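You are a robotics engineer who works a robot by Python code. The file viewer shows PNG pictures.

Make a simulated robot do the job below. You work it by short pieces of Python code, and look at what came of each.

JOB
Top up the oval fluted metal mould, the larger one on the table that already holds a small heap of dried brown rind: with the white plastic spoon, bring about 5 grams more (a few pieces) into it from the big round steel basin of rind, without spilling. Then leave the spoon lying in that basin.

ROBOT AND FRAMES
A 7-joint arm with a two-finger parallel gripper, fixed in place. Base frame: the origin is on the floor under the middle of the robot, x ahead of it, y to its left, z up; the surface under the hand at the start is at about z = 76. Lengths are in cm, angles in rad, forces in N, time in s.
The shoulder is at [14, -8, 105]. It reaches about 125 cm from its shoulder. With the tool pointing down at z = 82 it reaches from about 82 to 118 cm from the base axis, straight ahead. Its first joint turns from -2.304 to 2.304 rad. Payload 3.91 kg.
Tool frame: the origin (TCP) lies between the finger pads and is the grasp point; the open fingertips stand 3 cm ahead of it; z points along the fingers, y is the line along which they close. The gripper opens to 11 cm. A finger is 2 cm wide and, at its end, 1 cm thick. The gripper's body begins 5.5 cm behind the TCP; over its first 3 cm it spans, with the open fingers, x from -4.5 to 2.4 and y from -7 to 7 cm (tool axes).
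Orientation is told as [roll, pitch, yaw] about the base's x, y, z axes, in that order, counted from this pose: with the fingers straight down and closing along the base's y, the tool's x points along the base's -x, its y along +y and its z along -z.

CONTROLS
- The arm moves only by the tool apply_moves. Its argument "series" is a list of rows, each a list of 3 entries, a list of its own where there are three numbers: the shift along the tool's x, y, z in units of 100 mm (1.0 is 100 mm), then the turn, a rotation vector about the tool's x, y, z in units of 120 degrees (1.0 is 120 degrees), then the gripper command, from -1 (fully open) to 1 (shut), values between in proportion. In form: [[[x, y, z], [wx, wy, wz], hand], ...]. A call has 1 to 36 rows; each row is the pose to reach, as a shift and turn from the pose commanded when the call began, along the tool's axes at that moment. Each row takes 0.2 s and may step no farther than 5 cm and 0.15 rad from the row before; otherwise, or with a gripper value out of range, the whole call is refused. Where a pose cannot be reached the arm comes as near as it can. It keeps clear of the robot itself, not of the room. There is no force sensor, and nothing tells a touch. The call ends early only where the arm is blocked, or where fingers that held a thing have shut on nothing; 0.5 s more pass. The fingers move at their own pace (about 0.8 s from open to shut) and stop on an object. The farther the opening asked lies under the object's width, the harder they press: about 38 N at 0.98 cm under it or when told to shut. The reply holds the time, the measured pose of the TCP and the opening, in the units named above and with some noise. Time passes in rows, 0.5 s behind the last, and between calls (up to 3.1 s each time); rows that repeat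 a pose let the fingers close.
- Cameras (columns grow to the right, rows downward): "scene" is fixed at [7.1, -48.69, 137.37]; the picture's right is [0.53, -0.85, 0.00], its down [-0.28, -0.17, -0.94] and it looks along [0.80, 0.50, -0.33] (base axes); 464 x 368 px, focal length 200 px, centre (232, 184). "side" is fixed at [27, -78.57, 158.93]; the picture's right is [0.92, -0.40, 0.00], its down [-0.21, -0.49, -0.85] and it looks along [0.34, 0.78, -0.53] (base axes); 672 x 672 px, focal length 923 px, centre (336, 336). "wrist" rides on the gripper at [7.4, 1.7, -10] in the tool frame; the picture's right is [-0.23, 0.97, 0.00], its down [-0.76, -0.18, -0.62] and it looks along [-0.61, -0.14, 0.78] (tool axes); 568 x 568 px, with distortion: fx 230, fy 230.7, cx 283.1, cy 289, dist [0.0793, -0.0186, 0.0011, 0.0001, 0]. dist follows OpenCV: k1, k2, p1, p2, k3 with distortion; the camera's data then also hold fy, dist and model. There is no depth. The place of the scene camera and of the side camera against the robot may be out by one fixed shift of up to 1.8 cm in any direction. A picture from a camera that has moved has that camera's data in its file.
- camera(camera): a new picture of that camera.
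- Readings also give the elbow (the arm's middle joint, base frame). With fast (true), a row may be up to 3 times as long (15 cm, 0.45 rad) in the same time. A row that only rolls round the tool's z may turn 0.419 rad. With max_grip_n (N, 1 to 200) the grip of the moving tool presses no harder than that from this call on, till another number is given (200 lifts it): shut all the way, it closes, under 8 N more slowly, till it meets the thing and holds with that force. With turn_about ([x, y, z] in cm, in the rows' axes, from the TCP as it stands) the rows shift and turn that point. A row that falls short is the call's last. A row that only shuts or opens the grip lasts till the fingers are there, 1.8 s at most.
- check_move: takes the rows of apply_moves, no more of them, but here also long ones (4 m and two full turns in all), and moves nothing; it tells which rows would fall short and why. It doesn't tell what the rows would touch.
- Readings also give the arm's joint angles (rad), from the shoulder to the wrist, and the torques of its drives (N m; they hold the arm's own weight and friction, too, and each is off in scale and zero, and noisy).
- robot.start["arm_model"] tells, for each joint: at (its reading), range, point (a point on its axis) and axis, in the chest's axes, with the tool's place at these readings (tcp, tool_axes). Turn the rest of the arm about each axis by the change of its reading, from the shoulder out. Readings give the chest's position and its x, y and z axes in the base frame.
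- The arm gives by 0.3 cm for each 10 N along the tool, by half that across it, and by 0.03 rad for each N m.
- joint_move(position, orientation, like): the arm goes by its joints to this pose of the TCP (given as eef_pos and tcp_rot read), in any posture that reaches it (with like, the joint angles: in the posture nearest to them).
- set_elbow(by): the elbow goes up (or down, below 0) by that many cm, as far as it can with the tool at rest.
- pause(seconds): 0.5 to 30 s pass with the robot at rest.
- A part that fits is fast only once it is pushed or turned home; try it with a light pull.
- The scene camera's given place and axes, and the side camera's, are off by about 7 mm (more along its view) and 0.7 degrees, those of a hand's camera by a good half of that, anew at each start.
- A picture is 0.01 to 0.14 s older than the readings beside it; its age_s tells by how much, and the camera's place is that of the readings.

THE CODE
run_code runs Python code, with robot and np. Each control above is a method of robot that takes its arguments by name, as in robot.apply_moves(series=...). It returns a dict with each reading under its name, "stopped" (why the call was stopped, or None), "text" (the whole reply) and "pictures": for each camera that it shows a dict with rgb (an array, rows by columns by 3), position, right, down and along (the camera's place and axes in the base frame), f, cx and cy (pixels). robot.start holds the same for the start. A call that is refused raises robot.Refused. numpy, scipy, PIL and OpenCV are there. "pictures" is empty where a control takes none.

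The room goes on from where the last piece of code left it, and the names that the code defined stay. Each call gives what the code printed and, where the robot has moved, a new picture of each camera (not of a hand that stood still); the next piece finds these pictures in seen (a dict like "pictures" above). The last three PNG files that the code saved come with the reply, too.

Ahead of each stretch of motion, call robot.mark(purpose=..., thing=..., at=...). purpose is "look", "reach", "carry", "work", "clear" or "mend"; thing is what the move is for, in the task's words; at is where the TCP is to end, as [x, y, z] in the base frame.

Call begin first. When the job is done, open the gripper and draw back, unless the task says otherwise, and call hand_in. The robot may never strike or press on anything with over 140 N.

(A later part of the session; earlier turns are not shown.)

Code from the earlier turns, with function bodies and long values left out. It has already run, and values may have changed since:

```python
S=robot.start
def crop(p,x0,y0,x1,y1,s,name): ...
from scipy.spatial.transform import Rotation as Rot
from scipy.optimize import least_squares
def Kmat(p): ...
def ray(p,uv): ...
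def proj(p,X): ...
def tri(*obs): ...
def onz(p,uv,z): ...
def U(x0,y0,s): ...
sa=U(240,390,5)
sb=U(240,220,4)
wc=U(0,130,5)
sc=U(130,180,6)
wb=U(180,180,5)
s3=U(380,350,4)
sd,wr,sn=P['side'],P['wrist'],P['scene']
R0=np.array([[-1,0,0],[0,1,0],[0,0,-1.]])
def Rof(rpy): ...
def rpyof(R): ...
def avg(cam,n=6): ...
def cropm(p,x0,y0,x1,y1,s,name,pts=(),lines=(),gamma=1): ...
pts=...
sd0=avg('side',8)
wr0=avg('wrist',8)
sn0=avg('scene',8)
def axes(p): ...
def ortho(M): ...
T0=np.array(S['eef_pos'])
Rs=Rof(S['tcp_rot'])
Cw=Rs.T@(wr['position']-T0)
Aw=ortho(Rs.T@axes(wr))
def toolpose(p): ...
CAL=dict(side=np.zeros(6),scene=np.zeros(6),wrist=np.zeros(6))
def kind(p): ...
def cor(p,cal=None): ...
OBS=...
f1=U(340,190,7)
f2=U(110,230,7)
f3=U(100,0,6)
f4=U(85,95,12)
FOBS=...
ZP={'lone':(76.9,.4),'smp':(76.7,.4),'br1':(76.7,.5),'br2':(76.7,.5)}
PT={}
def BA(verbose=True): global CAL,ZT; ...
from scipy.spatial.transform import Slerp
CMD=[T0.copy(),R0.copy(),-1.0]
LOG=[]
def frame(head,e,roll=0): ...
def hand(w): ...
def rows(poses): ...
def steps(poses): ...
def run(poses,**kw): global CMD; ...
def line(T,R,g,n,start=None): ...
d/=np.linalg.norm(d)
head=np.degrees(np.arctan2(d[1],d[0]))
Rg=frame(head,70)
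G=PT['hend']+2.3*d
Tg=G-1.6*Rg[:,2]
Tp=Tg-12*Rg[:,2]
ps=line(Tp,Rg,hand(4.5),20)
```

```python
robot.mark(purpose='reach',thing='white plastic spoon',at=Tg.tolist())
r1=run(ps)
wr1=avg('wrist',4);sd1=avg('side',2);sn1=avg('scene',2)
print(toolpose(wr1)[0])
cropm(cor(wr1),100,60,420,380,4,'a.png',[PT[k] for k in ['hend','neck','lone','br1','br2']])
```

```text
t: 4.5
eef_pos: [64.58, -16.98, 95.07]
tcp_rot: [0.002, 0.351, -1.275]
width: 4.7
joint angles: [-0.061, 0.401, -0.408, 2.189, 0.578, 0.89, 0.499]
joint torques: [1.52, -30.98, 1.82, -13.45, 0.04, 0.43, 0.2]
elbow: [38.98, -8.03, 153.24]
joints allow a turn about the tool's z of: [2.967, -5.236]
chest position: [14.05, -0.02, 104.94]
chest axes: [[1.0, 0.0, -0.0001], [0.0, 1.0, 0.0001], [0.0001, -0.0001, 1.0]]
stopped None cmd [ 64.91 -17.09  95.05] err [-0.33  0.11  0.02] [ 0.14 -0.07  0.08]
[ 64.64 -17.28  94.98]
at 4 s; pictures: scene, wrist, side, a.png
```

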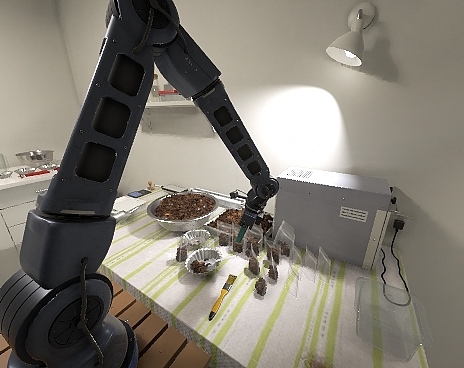

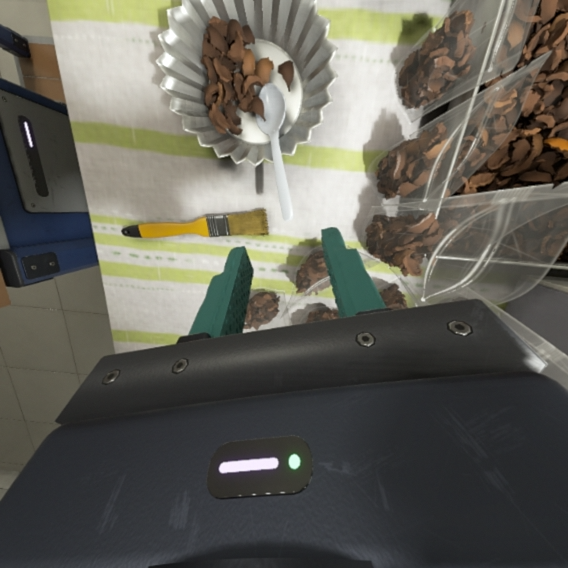

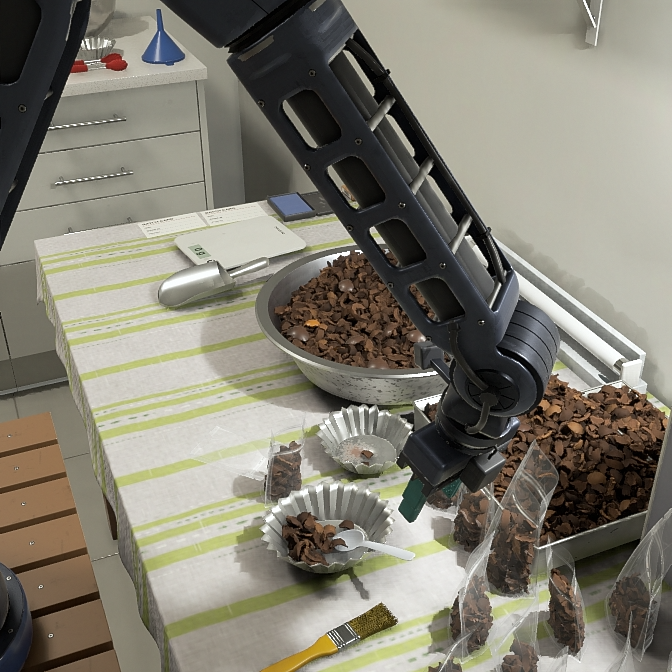

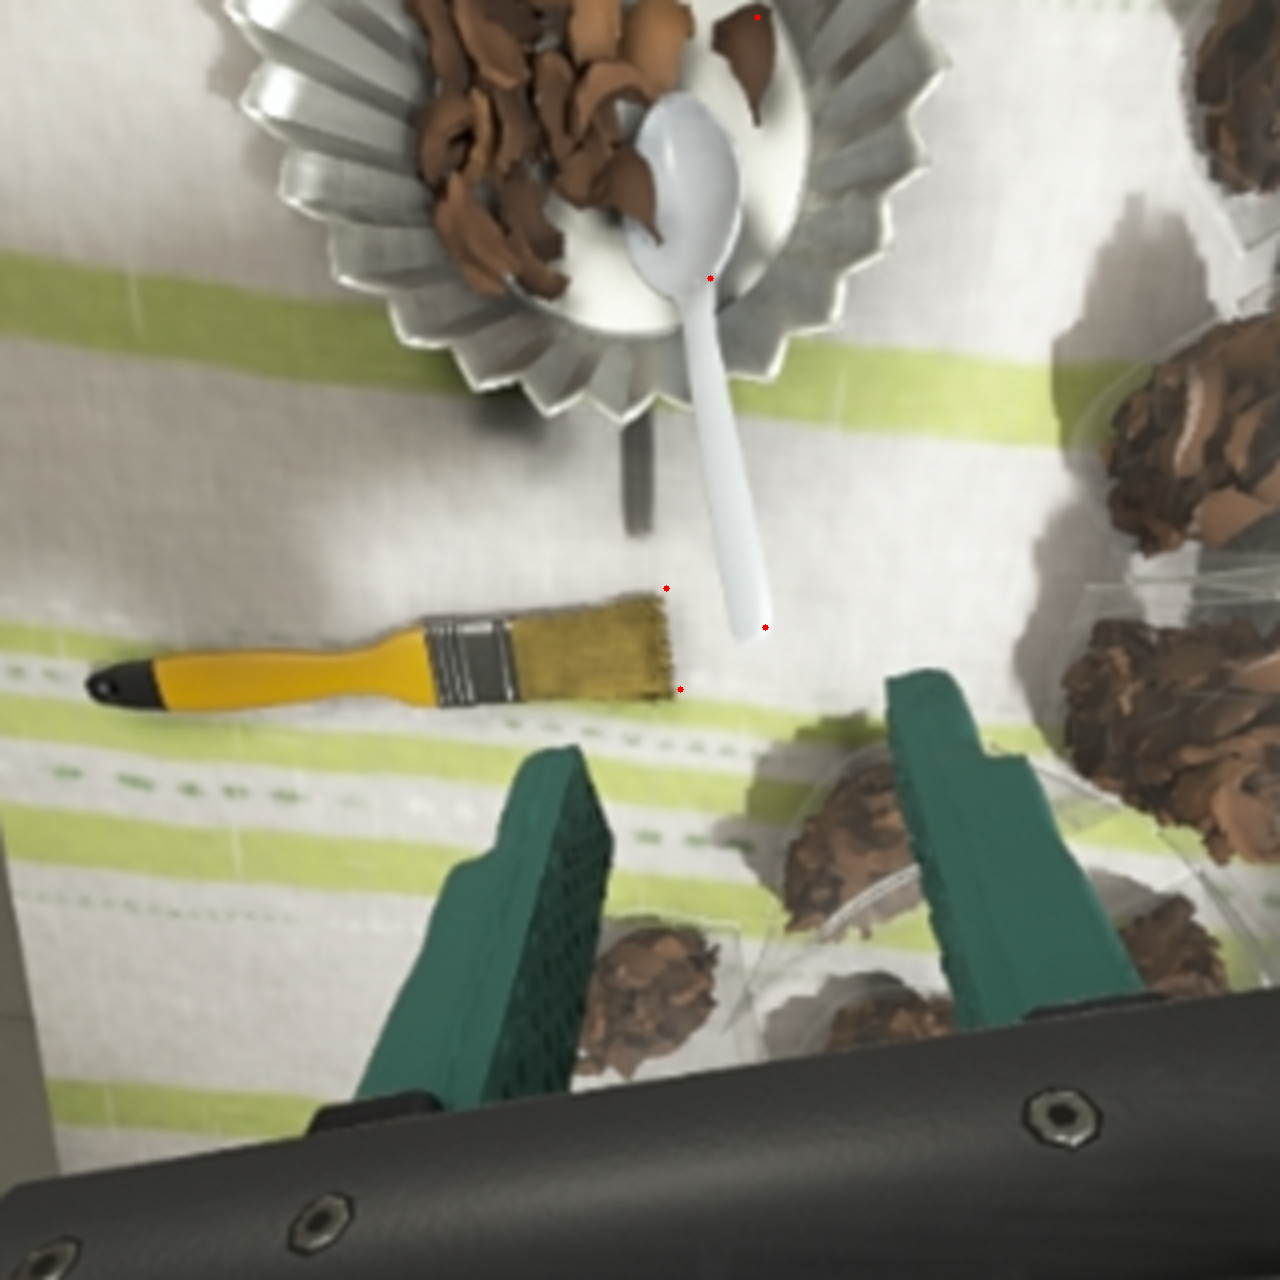

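```python
cropm(wr1,150,0,350,240,6,'a.png',gamma=1.0)
cropm(sd1,370,400,560,672,5,'b.png')
cropm(wr1,270,180,568,340,5,'c.png')
```

```text
at 4 s; pictures: a.png, b.png, c.png
```

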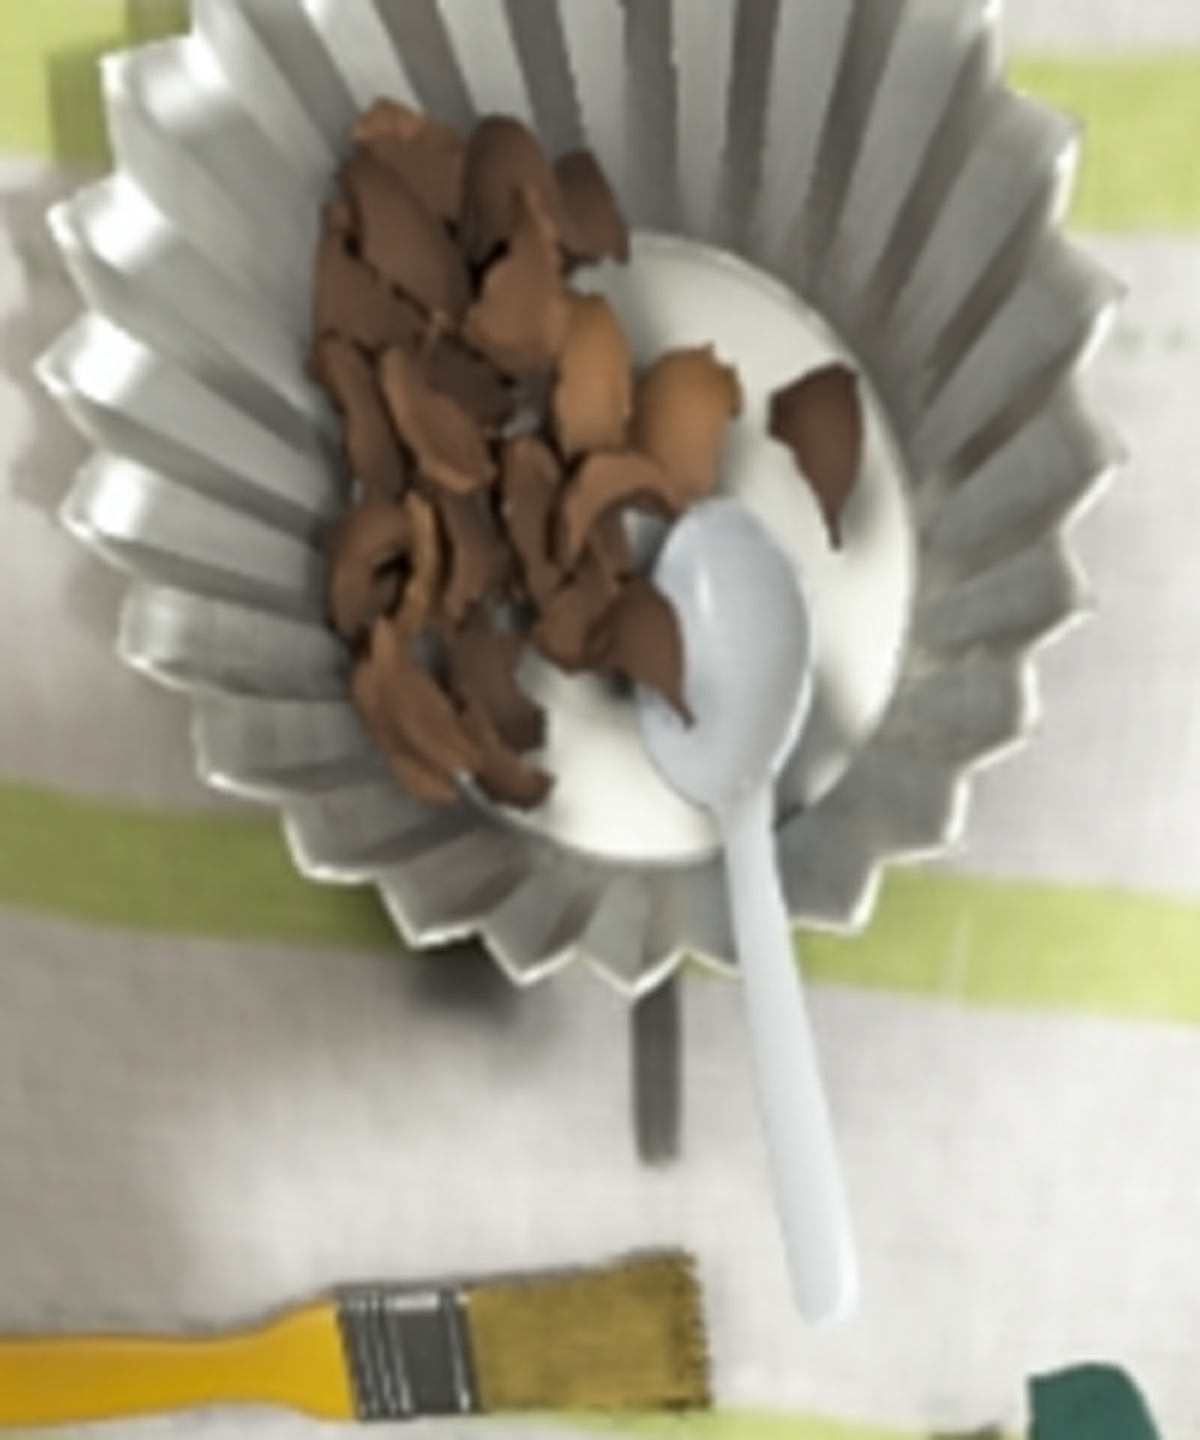

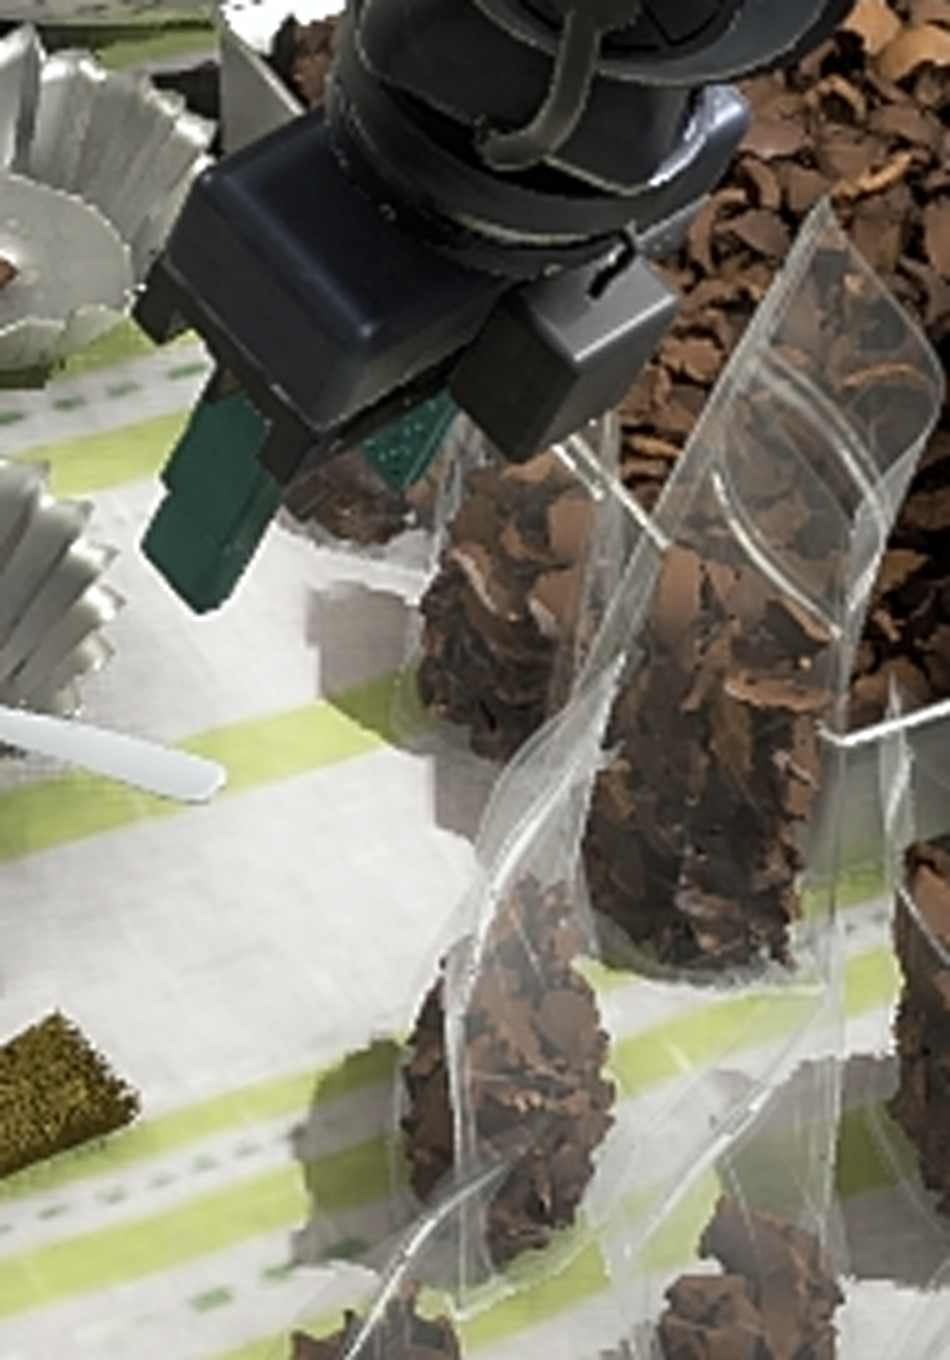

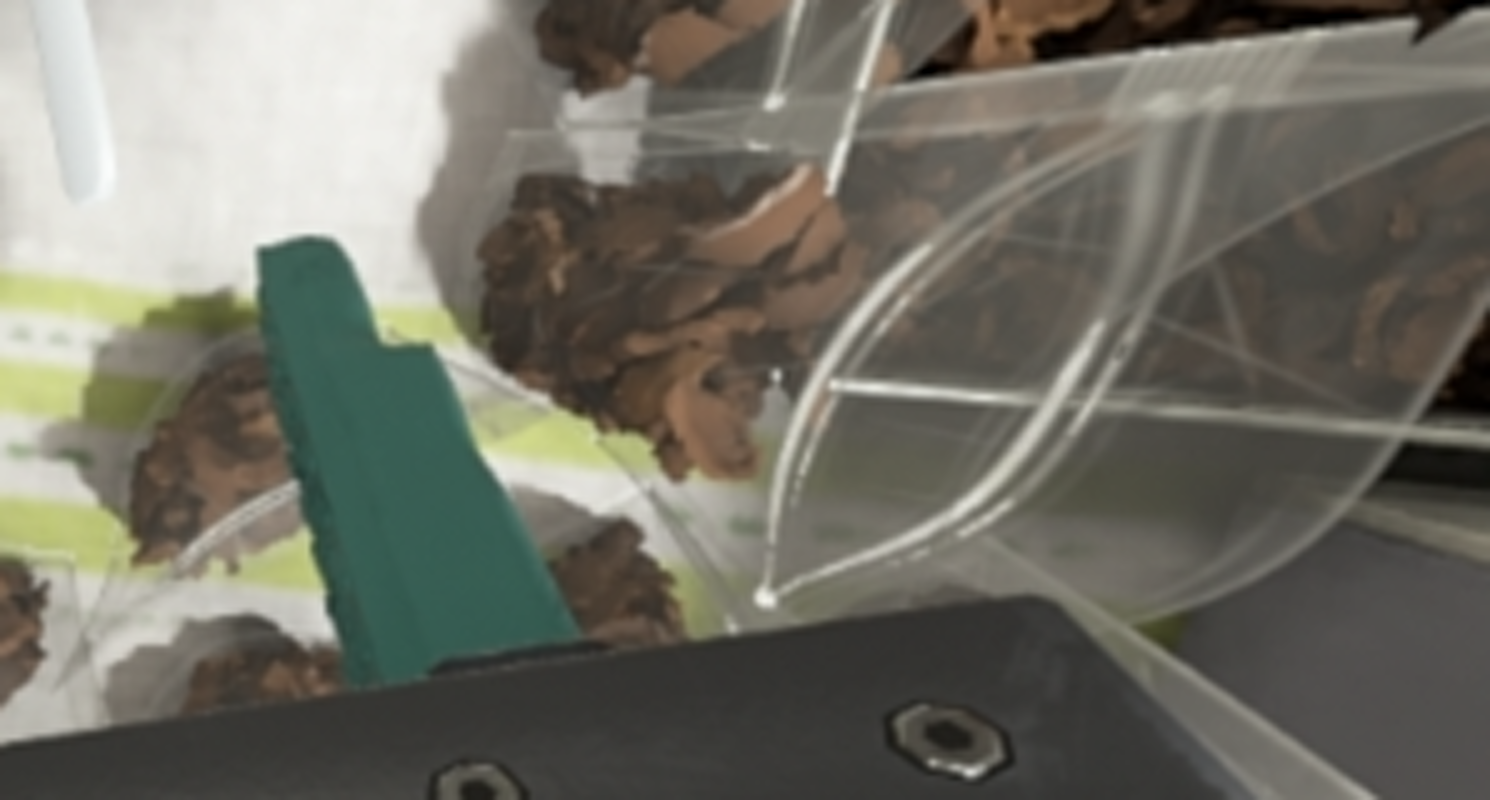

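```python
Cw=np.array([7.42,1.72,-10.03])
OFF=np.array([-0.25,0.03,0.03])
def setpose(p,T,R):
    p['position']=T+R@Cw;p['right'],p['down'],p['along']=(R@Aw).T
print(toolpose(wr)[0]-T0,toolpose(wr1)[0]-Tp, np.degrees(Rot.from_matrix(toolpose(wr1)[1]@Rg.T).as_rotvec()))
AM=S['arm_model']
def fk(q,ch=np.array([14.04,-0.02,104.94])):
    M=np.eye(4)
    for a,p,ax,qi in zip(AM['at'],AM['point'],AM['axis'],q):
        Rj=Rot.from_rotvec(np.array(ax)/np.linalg.norm(ax)*(qi-a)).as_matrix();J=np.eye(4);J[:3,:3]=Rj;J[:3,3]=np.array(p)-Rj@np.array(p);M=M@J
    return M[:3,:3]@np.array(AM['tcp'])+M[:3,3]+ch,M[:3,:3]@np.array(AM['tool_axes']).T
print(fk(S['joint angles'])[0]-T0,fk(r1['joint angles'])[0]-Tp)
T0t=T0+OFF;T1t=Tp+OFF
setpose(wr,T0t,R0);setpose(wr0,T0t,R0);setpose(wr1,T1t,Rg)
CMD[0]=T1t.copy()
FOBS=[(p,T0t,R0,xy,uv,s) for p,T,R,xy,uv,s in FOBS]
w1=U(150,0,6);w2=U(100,60,4);s4=U(370,400,5);w3=U(270,180,5)
OBS['hend'].append((wr1,w1(831,1322),.7));OBS['neck'].append((wr1,w1(745,800),1))
OBS['br1'].append((wr1,w1(692,1252),1));OBS['br2'].append((wr1,w1(708,1408),1))
OBS['ptip']=[(sd,sa(540,787),.7),(wr1,w1(690,726),.7)]
OBS['stip']=[(sd,sa(463,738),2),(wr1,w1(718,498),1),(wr,wc(515,385),2)]
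OBS['bhole']=[(wr1,w2(86,688),1),(sn,sc(481,845),1)]
OBS['tray2']=[(sd,s4(833,740),1),(wr1,w3(828,385),1.5)]
OBS['zip3']=[(sd,s4(838,635),2),(wr1,w3(767,598),2)]
hw=2.3
FOBS+=[(wr1,T1t,Rg,(1,hw),w2(886,680),.5),(wr1,T1t,Rg,(1,-hw),w2(578,744),.5),(wr1,T1t,Rg,(-1,-hw),w2(614,845),.5),
(sd,T1t,Rg,(1,-hw-1),s4(138,548),1),(sd,T1t,Rg,(-1,-hw-.6),s4(203,613),1),(sd,T1t,Rg,(-1,hw),s4(400,492),1)]
BA()
csd,cw1,csn=cor(sd),cor(wr1),cor(sn)
print('bag4 near top',tri((csd,s4(447,965)),(cw1,w3(60,690))),'far top',tri((csd,s4(627,655)),(cw1,w3(550,400))),tri((csd,s4(627,655)),(cw1,w3(550,400)),(csn,sc(728,380))))
print('bowl L',tri((csd,sa(505,806)),(cw1,w1(641,715))),'R',tri((csd,sa(575,698)),(cw1,w1(812,655))))
d=PT['neck']-PT['hend'];print(np.linalg.norm(d));d/=np.linalg.norm(d);head=np.degrees(np.arctan2(d[1],d[0]));print(head,np.degrees(np.arcsin(d[2])))
d2=PT['stip']-PT['neck'];print(np.linalg.norm(d2));d2/=np.linalg.norm(d2);print(np.degrees(np.arctan2(d2[1],d2[0])),np.degrees(np.arcsin(d2[2])))
```

```text
[-0.15  0.01  0.13] [-0.29 -0.1   0.1 ] [ 0.05 -0.11  0.27]
[-0.2   0.07  0.04] [-0.31  0.09  0.08]
hend [ 63.96 -14.76  83.35] [0.5 0.4 0.7]
neck [61.52 -6.83 79.12] [1.1 0.7 0.8]
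lone [62.1  -0.88 76.79] [0.1 0.2]
smp [70.27 10.82 76.62] [0.3 0.6]
orange [71.5  33.88 84.69] [0.5 0.8 0.4]
dome1 [79.92 40.13 86.19] [0.1 0.1]
dome2 [83.51 22.   86.23] [0. 0.]
br1 [ 60.54 -14.06  76.78] [0.2 0.7 0.8 0.4]
br2 [ 61.1  -17.11  76.75] [0.4 0.3 0.2 0.4]
tray [78.67 13.26 81.45] [0.1 0.3]
bag1 [76.49  3.11 87.69] [0.1 0.4]
bag2 [78.21 -4.41 88.48] [0.1 0.5]
bag3 [ 81.5  -10.68  91.4 ] [0.  0.2]
ptip [60.2  -5.52 77.8 ] [0.4 0.3]
stip [60.2  -1.9  76.23] [1.9 0.8 1.2]
bhole [ 41.41 -18.87  76.38] [0.2 0.6]
tray2 [ 78.98 -17.23  81.23] [2.  3.2]
zip3 [ 76.05 -19.93  87.77] [0.7 0.4]
 f wrist [ 0.38 -1.18] f wrist [-0.16  1.6 ] f wrist [-0.12  0.56] f wrist [-0.72  1.95] f side [ 0.4  -0.15] f side [ 0.46 -0.27] f side [-0.55  0.22] f side [-0.09 -0.1 ] f scene [0.27 0.14] f scene [0.03 0.24] f wrist [-5.07 -0.68] f wrist [ 1.07 -1.7 ] f wrist [ 2.61 -0.08] f side [ 0.05 -0.28] f side [ 2.26 -0.32] f side [-1.6   1.56]
 {'side': (array([ 0.22, -0.43, -0.38]), array([-0.17, -0.1 , -0.02])), 'scene': (array([ 0.43,  0.42, -0.7 ]), array([-0.31, -0.02, -0.05])), 'wrist': (array([-0.22, -0.04,  0.01]), array([-0.73, -0.15, -0.4 ]))} 2.82391172877842 37.29480448416062
bag4 near top (array([ 64.35, -23.78,  86.6 ]), [0.05, 0.05]) far top (array([ 72.52, -17.28,  86.2 ]), [0.14, 0.14]) (array([ 72.61, -17.22,  85.52]), [0.5, 0.14, 0.47])
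bowl L (array([59.29, -5.35, 77.41]), [0.03, 0.03]) R (array([62.03, -4.42, 78.81]), [0.45, 0.45])
9.31080134568059
107.06707680998494 -27.01520711688542
5.863851913674024
105.01919663527433 -29.555908820095635
at 4 s; pictures: none, as the robot has not moved
```

```python
cropm(sd0,325,520,420,570,14,'a.png',gamma=1.5)
cropm(wr1,245,75,305,150,16,'b.png',gamma=1.5)
cropm(wr0,35,195,115,260,14,'c.png',gamma=1.5)
```

```text
at 4 s; pictures: a.png, b.png, c.png
```

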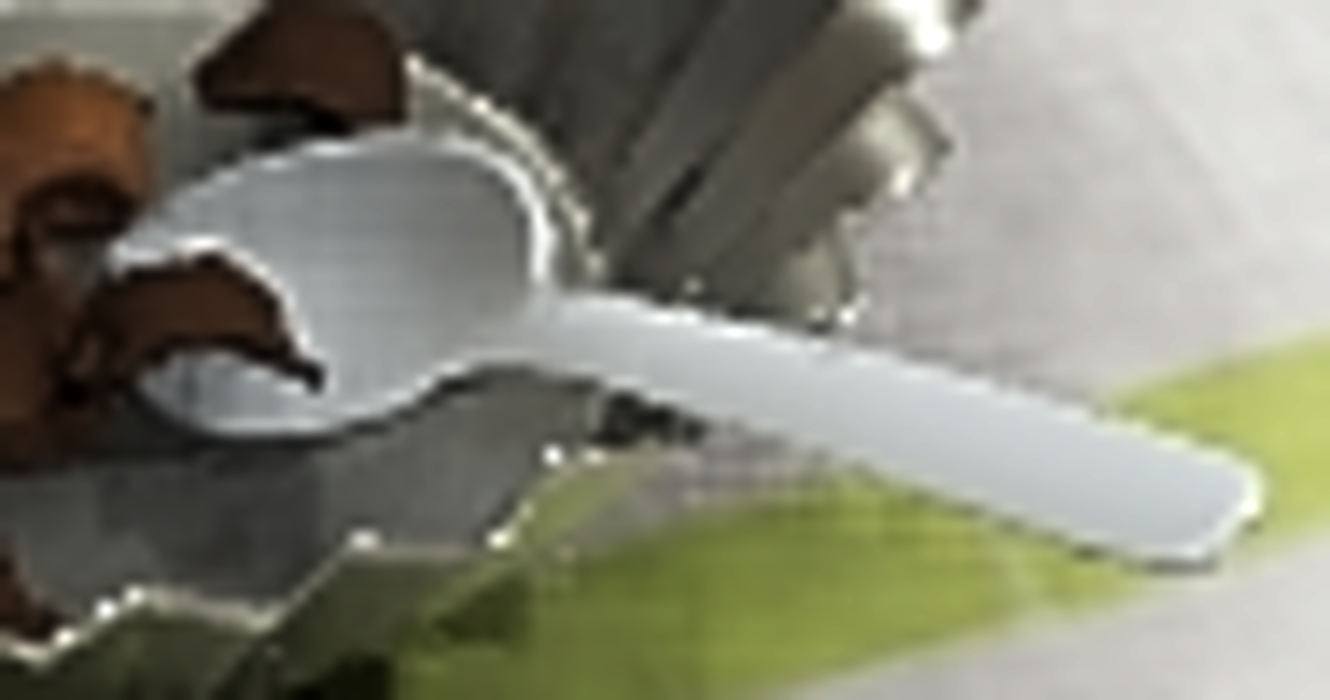

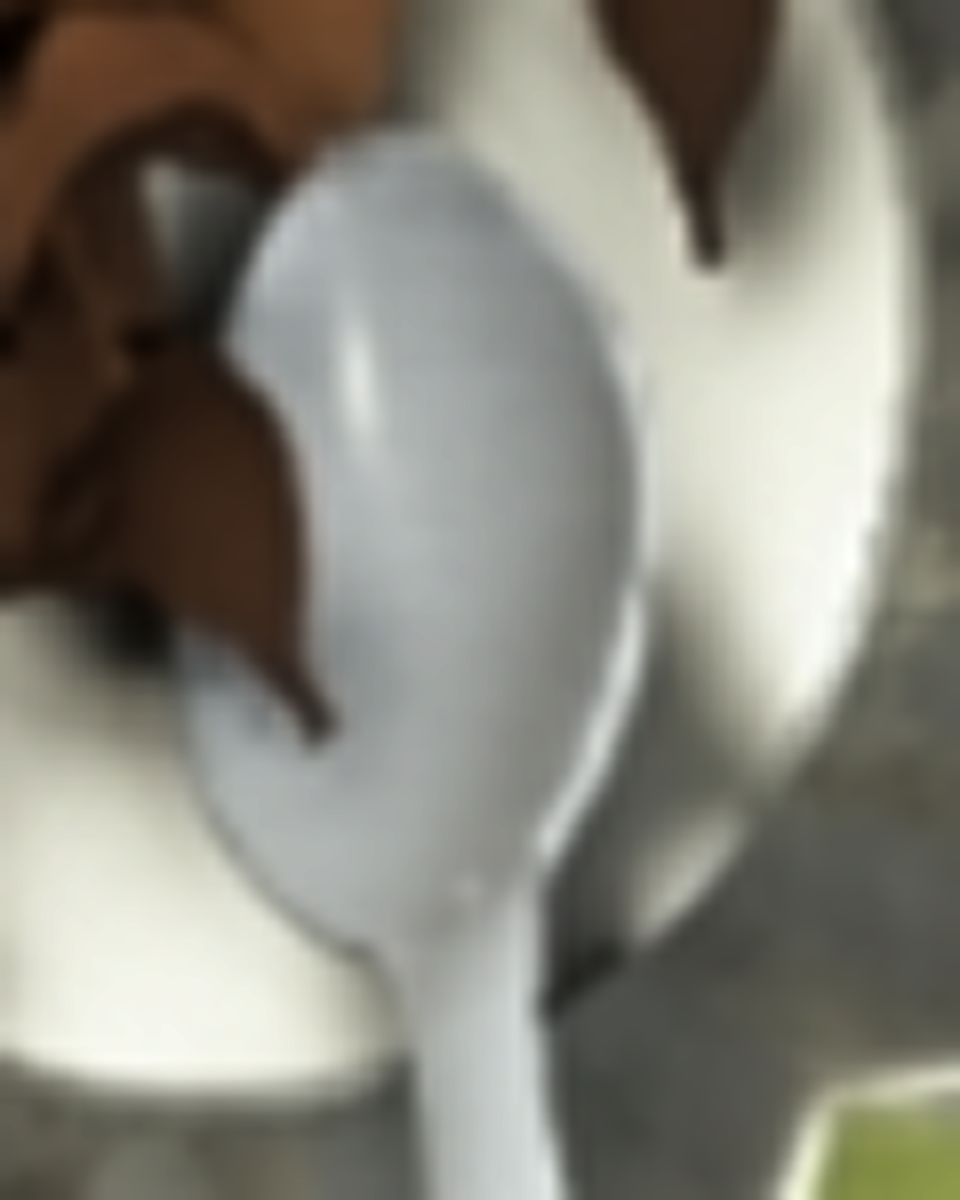

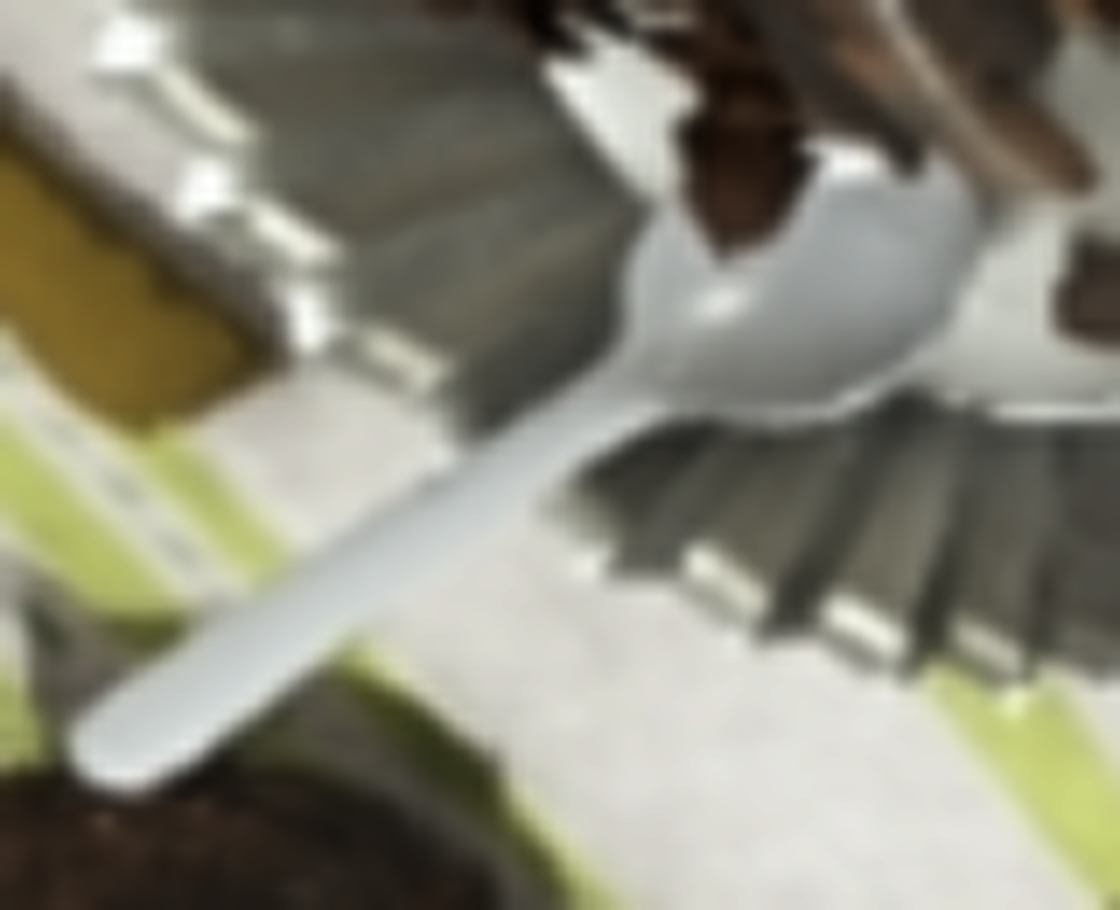

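```python
del OBS['stip'];del OBS['tray2']
FOBS=FOBS[:10];hw=2.22
FOBS+=[(wr1,T1t,Rg,(1,hw),w2(886,680),.5),(wr1,T1t,Rg,(1,-hw),w2(578,744),.5),(wr1,T1t,Rg,(-1,-hw),w2(614,845),.5),
(sd,T1t,Rg,(1,-hw-1),s4(138,548),1),(sd,T1t,Rg,(-1,-hw-1),s4(198,613),1),(sd,T1t,Rg,(-1,hw),s4(400,492),1)]
BA()
csd,cw1,csn,cw0=cor(sd0),cor(wr1),cor(sn0),cor(wr0)
ua=U(325,520,14);ub=U(245,75,16);uc=U(35,195,14)
bowl=[(csd,[ua(*p) for p in [(108,255),(170,190),(270,148),(400,128),(500,150),(548,220),(450,385),(370,422),(280,438),(190,428),(135,385)]]),
(cw1,[ub(*p) for p in [(400,122),(490,165),(570,260),(635,380),(660,500),(645,660),(600,790),(320,935),(235,850),(185,730),(178,640),(222,335),(265,220),(325,150)]]),
(cw0,[uc(*p) for p in [(622,290),(650,220),(830,140),(960,170),(978,240),(930,340),(850,405),(760,425)]])]
hnd=[(csd,[ua(*p) for p in [(620,290),(850,340),(1100,415),(1200,450),(600,380),(850,460),(1100,550)]]),
(cw1,[ub(415,1050),ub(545,1050),w1(752,1000),w1(805,1000),w1(793,1270),w1(857,1270)]),
(cw0,[uc(*p) for p in [(530,410),(300,565),(130,690),(590,460),(350,640),(200,760)]])]
def spoonpts(N,Rsp,L,W,bend,Lh,w0,w1_,egg=0):
    # spoon frame: origin neck, x to the tip along the handle's line, z up
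    t=np.linspace(0,2*np.pi,240);bx=L/2*(1+np.cos(t));by=W/2*np.sin(t)*(1-egg*np.cos(t))
    B=np.stack([bx*np.cos(bend),by,bx*np.sin(bend)],1)
    s=np.linspace(0,1,200);h=np.stack([-Lh*s,(w0+(w1_-w0)*s)/2,0*s],1);H=np.vstack([h,(h*[1,-1,1])[::-1]])
    return N+B@Rsp.T,N+H@Rsp.T
def dcurve(uv,C):
    a,b=C[:-1],C[1:];out=[]
    for p in uv:
        t=np.clip(((p-a)*(b-a)).sum(1)/(((b-a)**2).sum(1)+1e-12),0,1);e=p-(a+t[:,None]*(b-a));i=np.argmin((e**2).sum(1));v=(b-a)[i]
        out.append(np.linalg.norm(e[i])*np.sign(v[0]*e[i][1]-v[1]*e[i][0]))
    return np.array(out)
def sres(x):
    Rsp=Rot.from_euler('ZYX',x[3:6]).as_matrix();B,H=spoonpts(x[:3],Rsp,*x[6:13]);r=[]
    offs=[np.zeros(2),np.zeros(2),x[13:15]]
    for (p,uv),o in zip(bowl,offs): r.append(dcurve(np.array(uv)+o,proj(p,B)))
    for (p,uv),o in zip(hnd,offs): r.append(dcurve(np.array(uv)+o,proj(p,H)))
    E=x[:3]-Rsp[:,0]*x[9]
    r+=[proj(csd,E)-ua(1243,528),proj(cw1,E)-w1(831,1322),proj(cw0,E)-uc(85,780)-offs[2],x[13:15]/1.]
    return np.concatenate(r)
o=least_squares(sres,[*PT['neck'],np.radians(107),np.radians(27),0,5.5,3.4,0.05,9.3,.8,1.3,0.05,0,0]);x=o.x
print(x[:3],np.degrees(x[3:6]),x[6:8],np.degrees(x[8]),x[9:],np.std(o.fun));SP=x.copy()
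B,H=spoonpts(x[:3],Rot.from_euler('ZYX',x[3:6]).as_matrix(),*x[6:13])
cropm(csd,325,520,420,570,14,'a.png',lines=[B,H]);cropm(cw1,235,70,315,230,7,'b.png',lines=[B,H]);print(B[:,2].min())
```

```text
hend [ 63.93 -14.73  83.24] [0.1 0.2 0.2]
neck [61.49 -6.76 79.01] [0.8 0.6 0.5]
lone [62.01 -0.82 76.72] [0.2 0.3]
smp [70.17 10.88 76.54] [0.3 0.5]
orange [71.41 33.94 84.64] [0.3 0.7 0.5]
dome1 [79.84 40.2  86.13] [0. 0.]
dome2 [83.44 22.06 86.12] [0. 0.]
br1 [ 60.5  -14.02  76.67] [0.2 0.6 0.8 0.4]
br2 [ 61.06 -17.08  76.64] [0.1 0.1 0.2 0.2]
tray [78.51 13.2  81.45] [0.1 0.3]
bag1 [76.38  3.07 87.64] [0.1 0.5]
bag2 [78.12 -4.43 88.41] [0.1 0.5]
bag3 [ 81.42 -10.7   91.3 ] [0.  0.1]
ptip [60.17 -5.42 77.62] [0.7 0.6]
bhole [ 41.38 -18.83  76.29] [0.2 0.6]
zip3 [ 76.06 -19.94  87.7 ] [0.2 0.2]
 f wrist [ 0.13 -1.26] f wrist [-0.37  1.58] f wrist [-0.38  0.6 ] f wrist [-1.01  2.11] f side [ 0.43 -0.03] f side [ 0.48 -0.21] f side [-0.69  0.13] f side [-0.24 -0.26] f scene [0.3 0.1] f scene [0.02 0.15] f wrist [-7.93 -0.16] f wrist [ 3.37 -2.22] f wrist [ 4.7  -0.42] f side [ 0.9  -1.36] f side [1.32 0.33] f side [-1.75  1.05]
 {'side': (array([ 0.51, -0.59, -0.44]), array([-0.16, -0.28,  0.15])), 'scene': (array([ 0.49,  0.33, -0.72]), array([-0.36, -0.09,  0.04])), 'wrist': (array([-0.26, -0.06, -0.02]), array([-0.57, -0.08, -0.38]))} 2.8083459450034716 40.97788636600641
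[61.38 -6.63 79.  ] [107.64  26.8  -17.63] [5.45 3.43] -0.2518654766479366 [ 9.55  0.88  1.18  0.17 -0.29 -0.22] 0.6112443215969211
76.45935835676524
at 4 s; pictures: a.png, b.png
```

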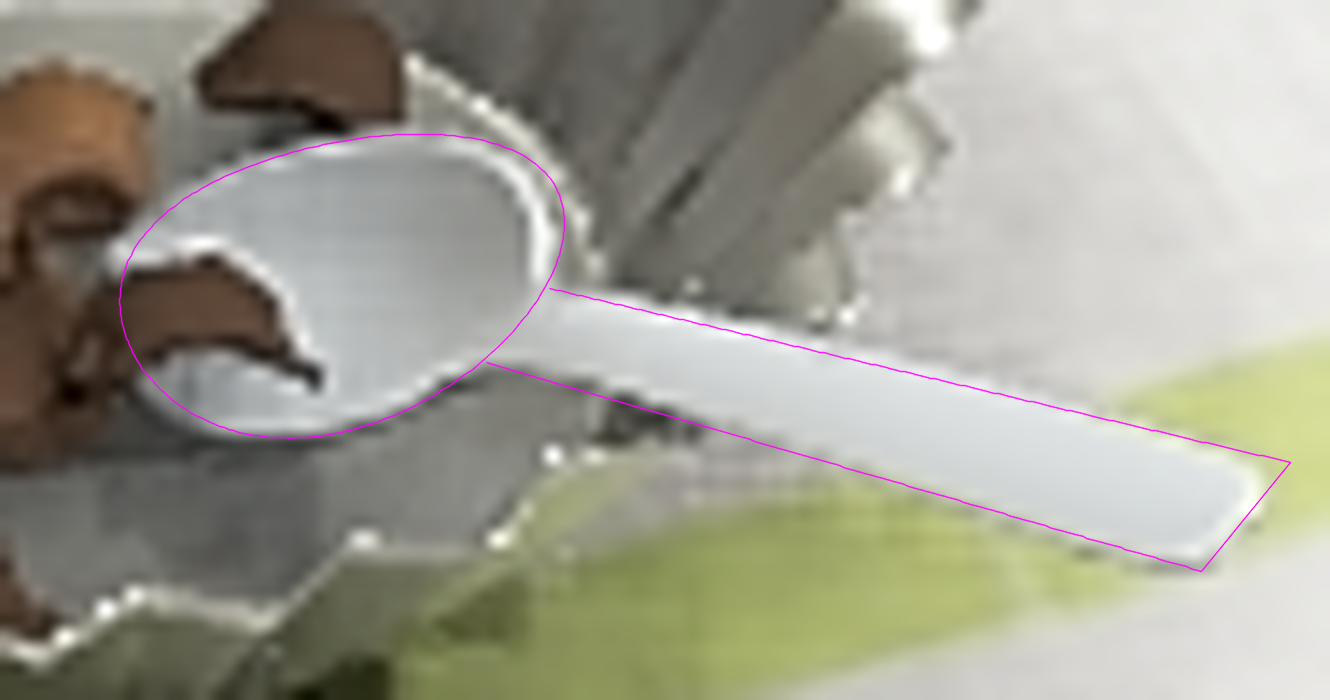

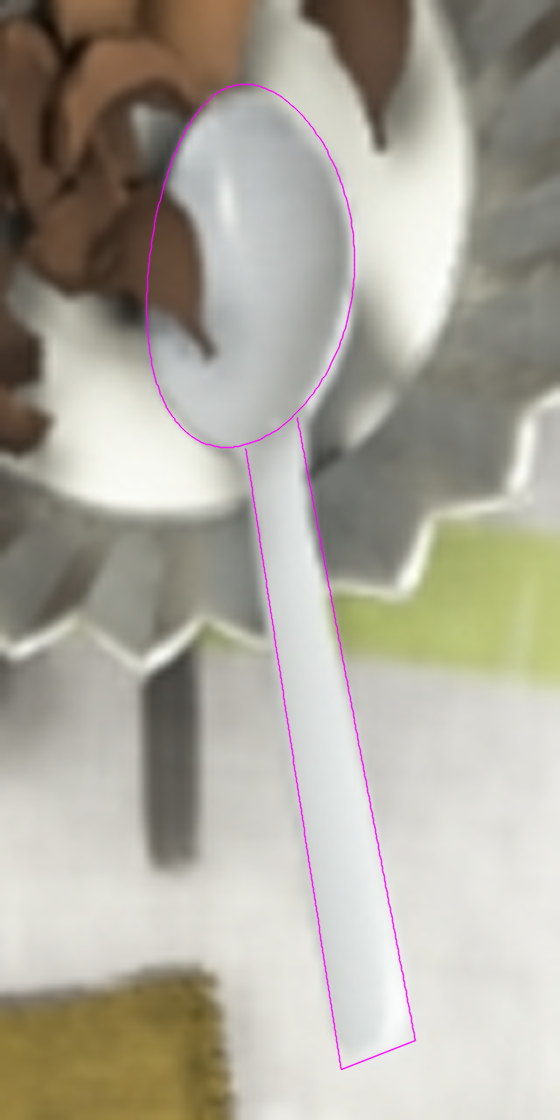

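```python
FOBS=FOBS[:10];hw=2.39
FOBS+=[(wr1,T1t,Rg,(1,hw),w2(886,680),.5),(wr1,T1t,Rg,(1,-hw),w2(578,744),.5),(wr1,T1t,Rg,(-1,-hw),w2(614,845),.5),
(sd,T1t,Rg,(1,-hw-.9),s4(138,548),1),(sd,T1t,Rg,(-1,-hw-.9),s4(198,613),1),(sd,T1t,Rg,(-1,hw),s4(400,492),1)]
BA(False)
csd,cw1,csn,cw0=cor(sd0),cor(wr1),cor(sn0),cor(wr0)
o=least_squares(sres,SP);SP=x=o.x;print(x[:3],np.degrees(x[3:6]),x[6:8],np.degrees(x[8]),x[9:],np.std(o.fun))
Rsp=Rot.from_euler('ZYX',x[3:6]).as_matrix();N=x[:3]
al=np.radians(43)
zt=np.array([np.cos(al),0,-np.sin(al)]);xt=np.array([np.sin(al),0,np.cos(al)]);Rst=np.stack([xt,np.cross(zt,xt),zt],1) # tool axes in the spoon frame
Rg2=Rsp@Rst;G=N-Rsp[:,0]*(x[9]-2.4);Tg=G-1.35*Rg2[:,2];print(G,Tg,Rg2)
def bez(ctrl,R,g,n,early=1.0):
    from math import comb
    a=CMD;c=[a[0]]+[np.array(k,float) for k in ctrl];m=len(c)-1;sl=Slerp([0,1],Rot.from_matrix([a[1],R]));out=[]
    for i in range(1,n+1):
        s=(1-np.cos(np.pi*i/n))/2;s2=(1-np.cos(np.pi*min(1,i/n/early)))/2
        out.append((sum(comb(m,k)*s**k*(1-s)**(m-k)*c[k] for k in range(m+1)),sl(s2).as_matrix(),a[2]+(g-a[2])*s2))
    return out
ps=bez([Tg-6*Rg2[:,2],Tg],Rg2,hand(3.4),10,.7);print(steps(ps))
print('body',[ (Tg+Rg2@np.array(k)).round(1) for k in [(-2.4,5.5,-5.5),(-2.4,-5.5,-5.5),(-4.5,2,-7),(-4.5,-2,-7),(-1,-2.8,2.8),(1,-2.8,2.8)]])
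c=robot.check_move(series=rows(ps));print(c['text'])
if 'every row' in c['text'] and abs(np.degrees(x[5])+17.6)<4:
    robot.mark(purpose='reach',thing='white plastic spoon',at=Tg.tolist())
    r2=run(ps)
    wr2=avg('wrist',4);setpose(wr2,CMD[0],CMD[1]);sd2=avg('side',2)
    B,H=spoonpts(N,Rsp,*SP[6:13])
    cropm(cor(wr2),180,20,400,320,4,'a.png',lines=[B,H]);cropm(cor(sd2),300,470,480,620,6,'b.png',lines=[B,H])
```

```text
{'side': (array([ 0.53, -0.57, -0.41]), array([-0.18, -0.29,  0.17])), 'scene': (array([ 0.5 ,  0.34, -0.71]), array([-0.38, -0.09,  0.05])), 'wrist': (array([-0.23, -0.1 , -0.07]), array([-0.52, -0.  , -0.39]))} 2.8140209795629203 16.207938540101985
[61.38 -6.63 79.  ] [107.63  26.79 -17.63] [5.45 3.43] -0.2442533555874112 [ 9.53  0.88  1.18  0.17 -0.31 -0.22] 0.6130492090173268
[ 63.31 -12.7   82.21] [ 63.19 -13.25  83.44] [[-0.49  0.87  0.09]
 [ 0.81  0.42  0.41]
 [ 0.31  0.27 -0.91]]
(np.float64(1.9235063443606177), 0.06994650460681517)
body [array([ 68.7, -15.1,  89.2]), array([ 59.1, -19.7,  86.2]), array([ 66.5, -18.9,  88.9]), array([ 63. , -20.6,  87.8]), array([ 61.5, -14.1,  79.8]), array([ 60.5, -12.5,  80.4])]
every row is in reach
t: 6.9
eef_pos: [63.31, -13.26, 83.44]
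tcp_rot: [0.286, 0.324, -1.024]
width: 3.5
joint angles: [0.148, 0.546, -0.148, 2.328, 1.072, 0.583, -0.204]
joint torques: [2.32, -34.13, 2.87, -8.97, 0.02, 0.52, 0.16]
elbow: [45.43, -13.19, 149.02]
joints allow a turn about the tool's z of: [3.316, -4.887]
chest position: [14.05, -0.02, 104.94]
chest axes: [[1.0, 0.0, -0.0001], [0.0, 1.0, 0.0001], [0.0001, -0.0001, 1.0]]
stopped None cmd [ 63.19 -13.25  83.44] err [ 0.12 -0.01  0.  ] [0.11 0.25 0.25]
at 7 s; pictures: scene, wrist, side, a.png, b.png
```

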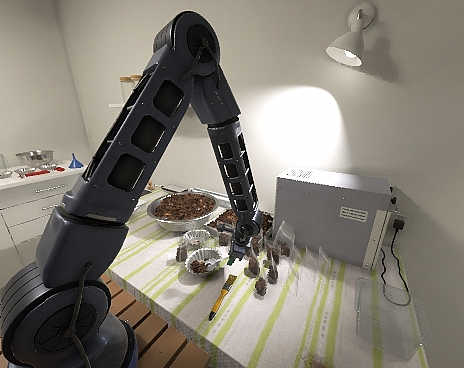

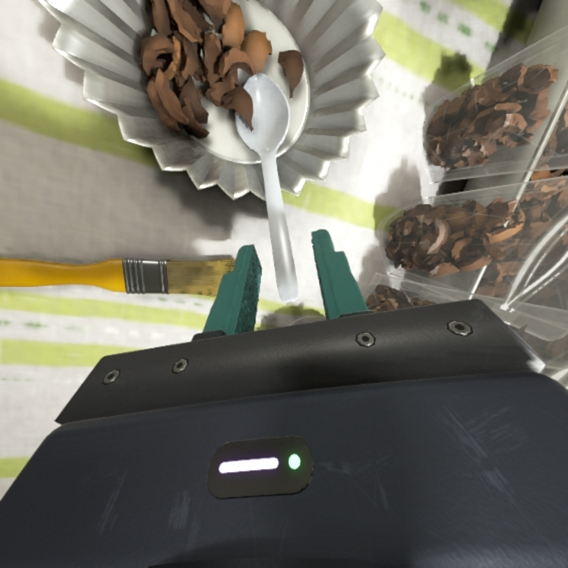

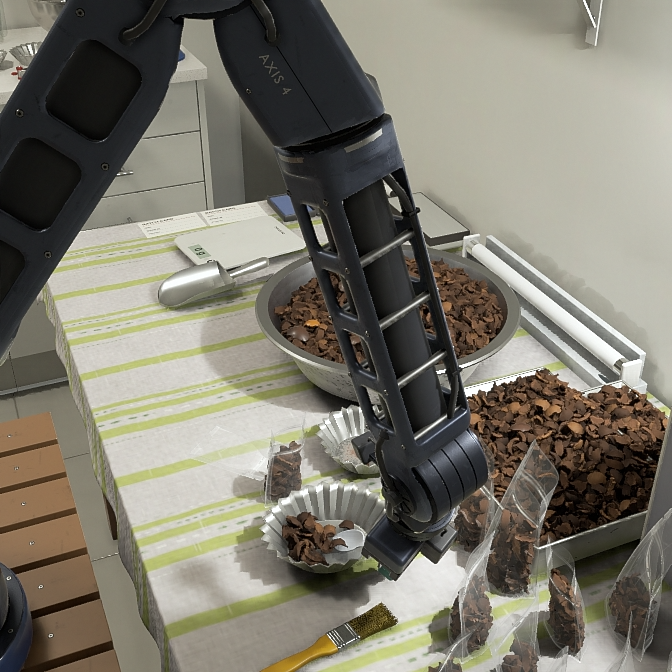

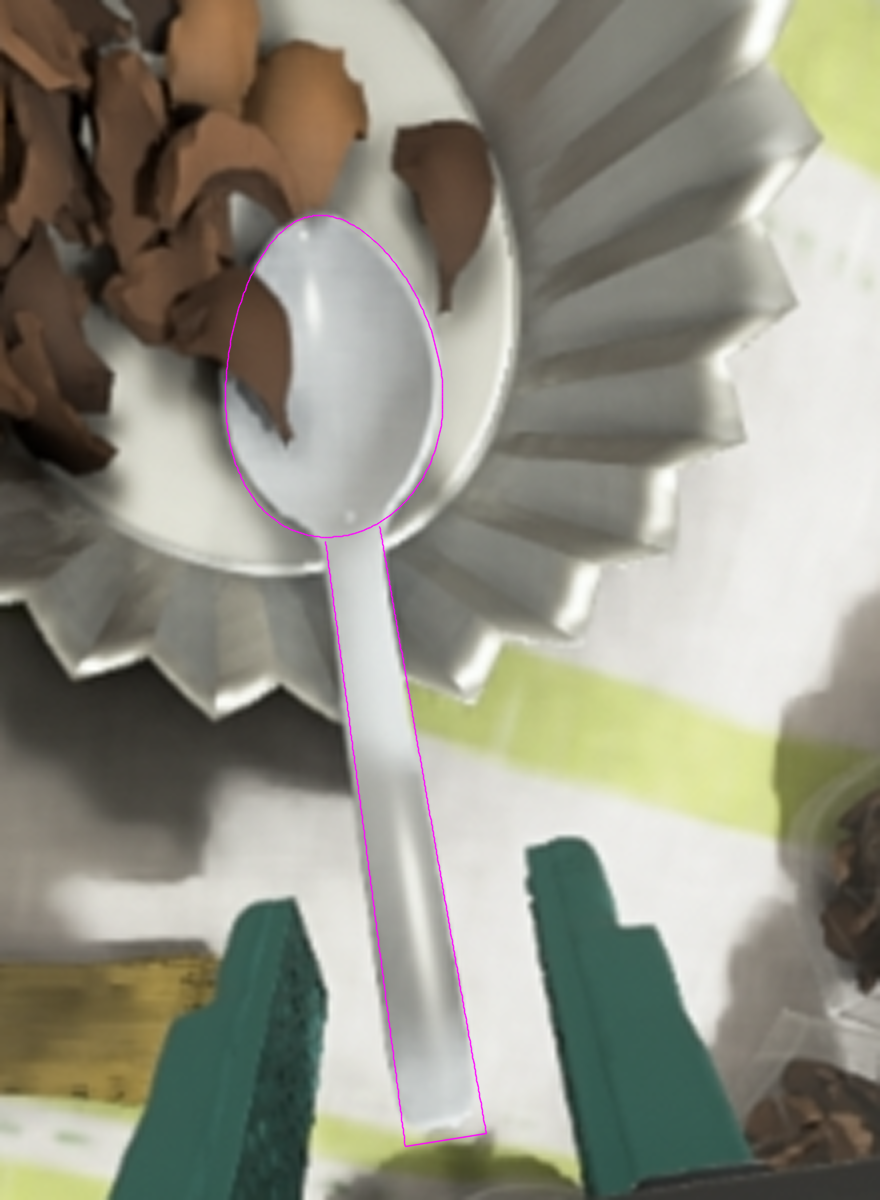

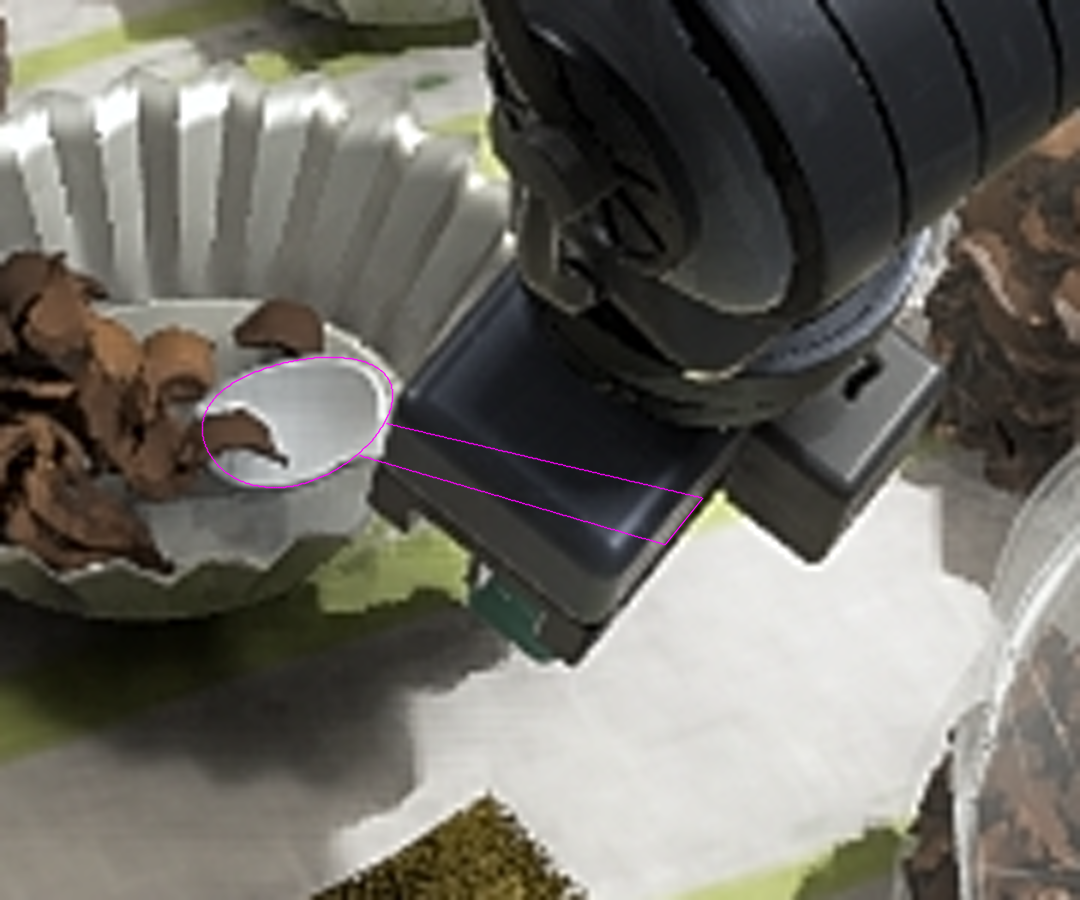

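```python
robot.mark(purpose='reach',thing='white plastic spoon',at=Tg.tolist())
r3=run([(CMD[0],CMD[1],1.0)],max_grip_n=28)
wr3=avg('wrist',3);setpose(wr3,CMD[0],CMD[1]);sd3=avg('side',2)
cropm(cor(wr3),180,20,400,320,4,'a.png',lines=[B,H]);cropm(cor(sd3),250,470,430,620,6,'b.png',lines=[B])
```

```text
t: 8.7
eef_pos: [63.31, -13.24, 83.45]
tcp_rot: [0.286, 0.324, -1.024]
width: 1.1
joint angles: [0.148, 0.546, -0.147, 2.328, 1.07, 0.583, -0.204]
joint torques: [2.06, -34.71, 2.46, -9.25, -0.04, 0.64, 0.19]
elbow: [45.64, -13.5, 149.34]
joints allow a turn about the tool's z of: [3.316, -4.887]
chest position: [14.05, -0.02, 104.94]
chest axes: [[1.0, 0.0, -0.0001], [0.0, 1.0, 0.0], [0.0001, 0.0, 1.0]]
stopped None cmd [ 63.19 -13.25  83.44] err [0.12 0.01 0.01] [0.11 0.25 0.25]
at 9 s; pictures: scene, wrist, side, a.png, b.png
```

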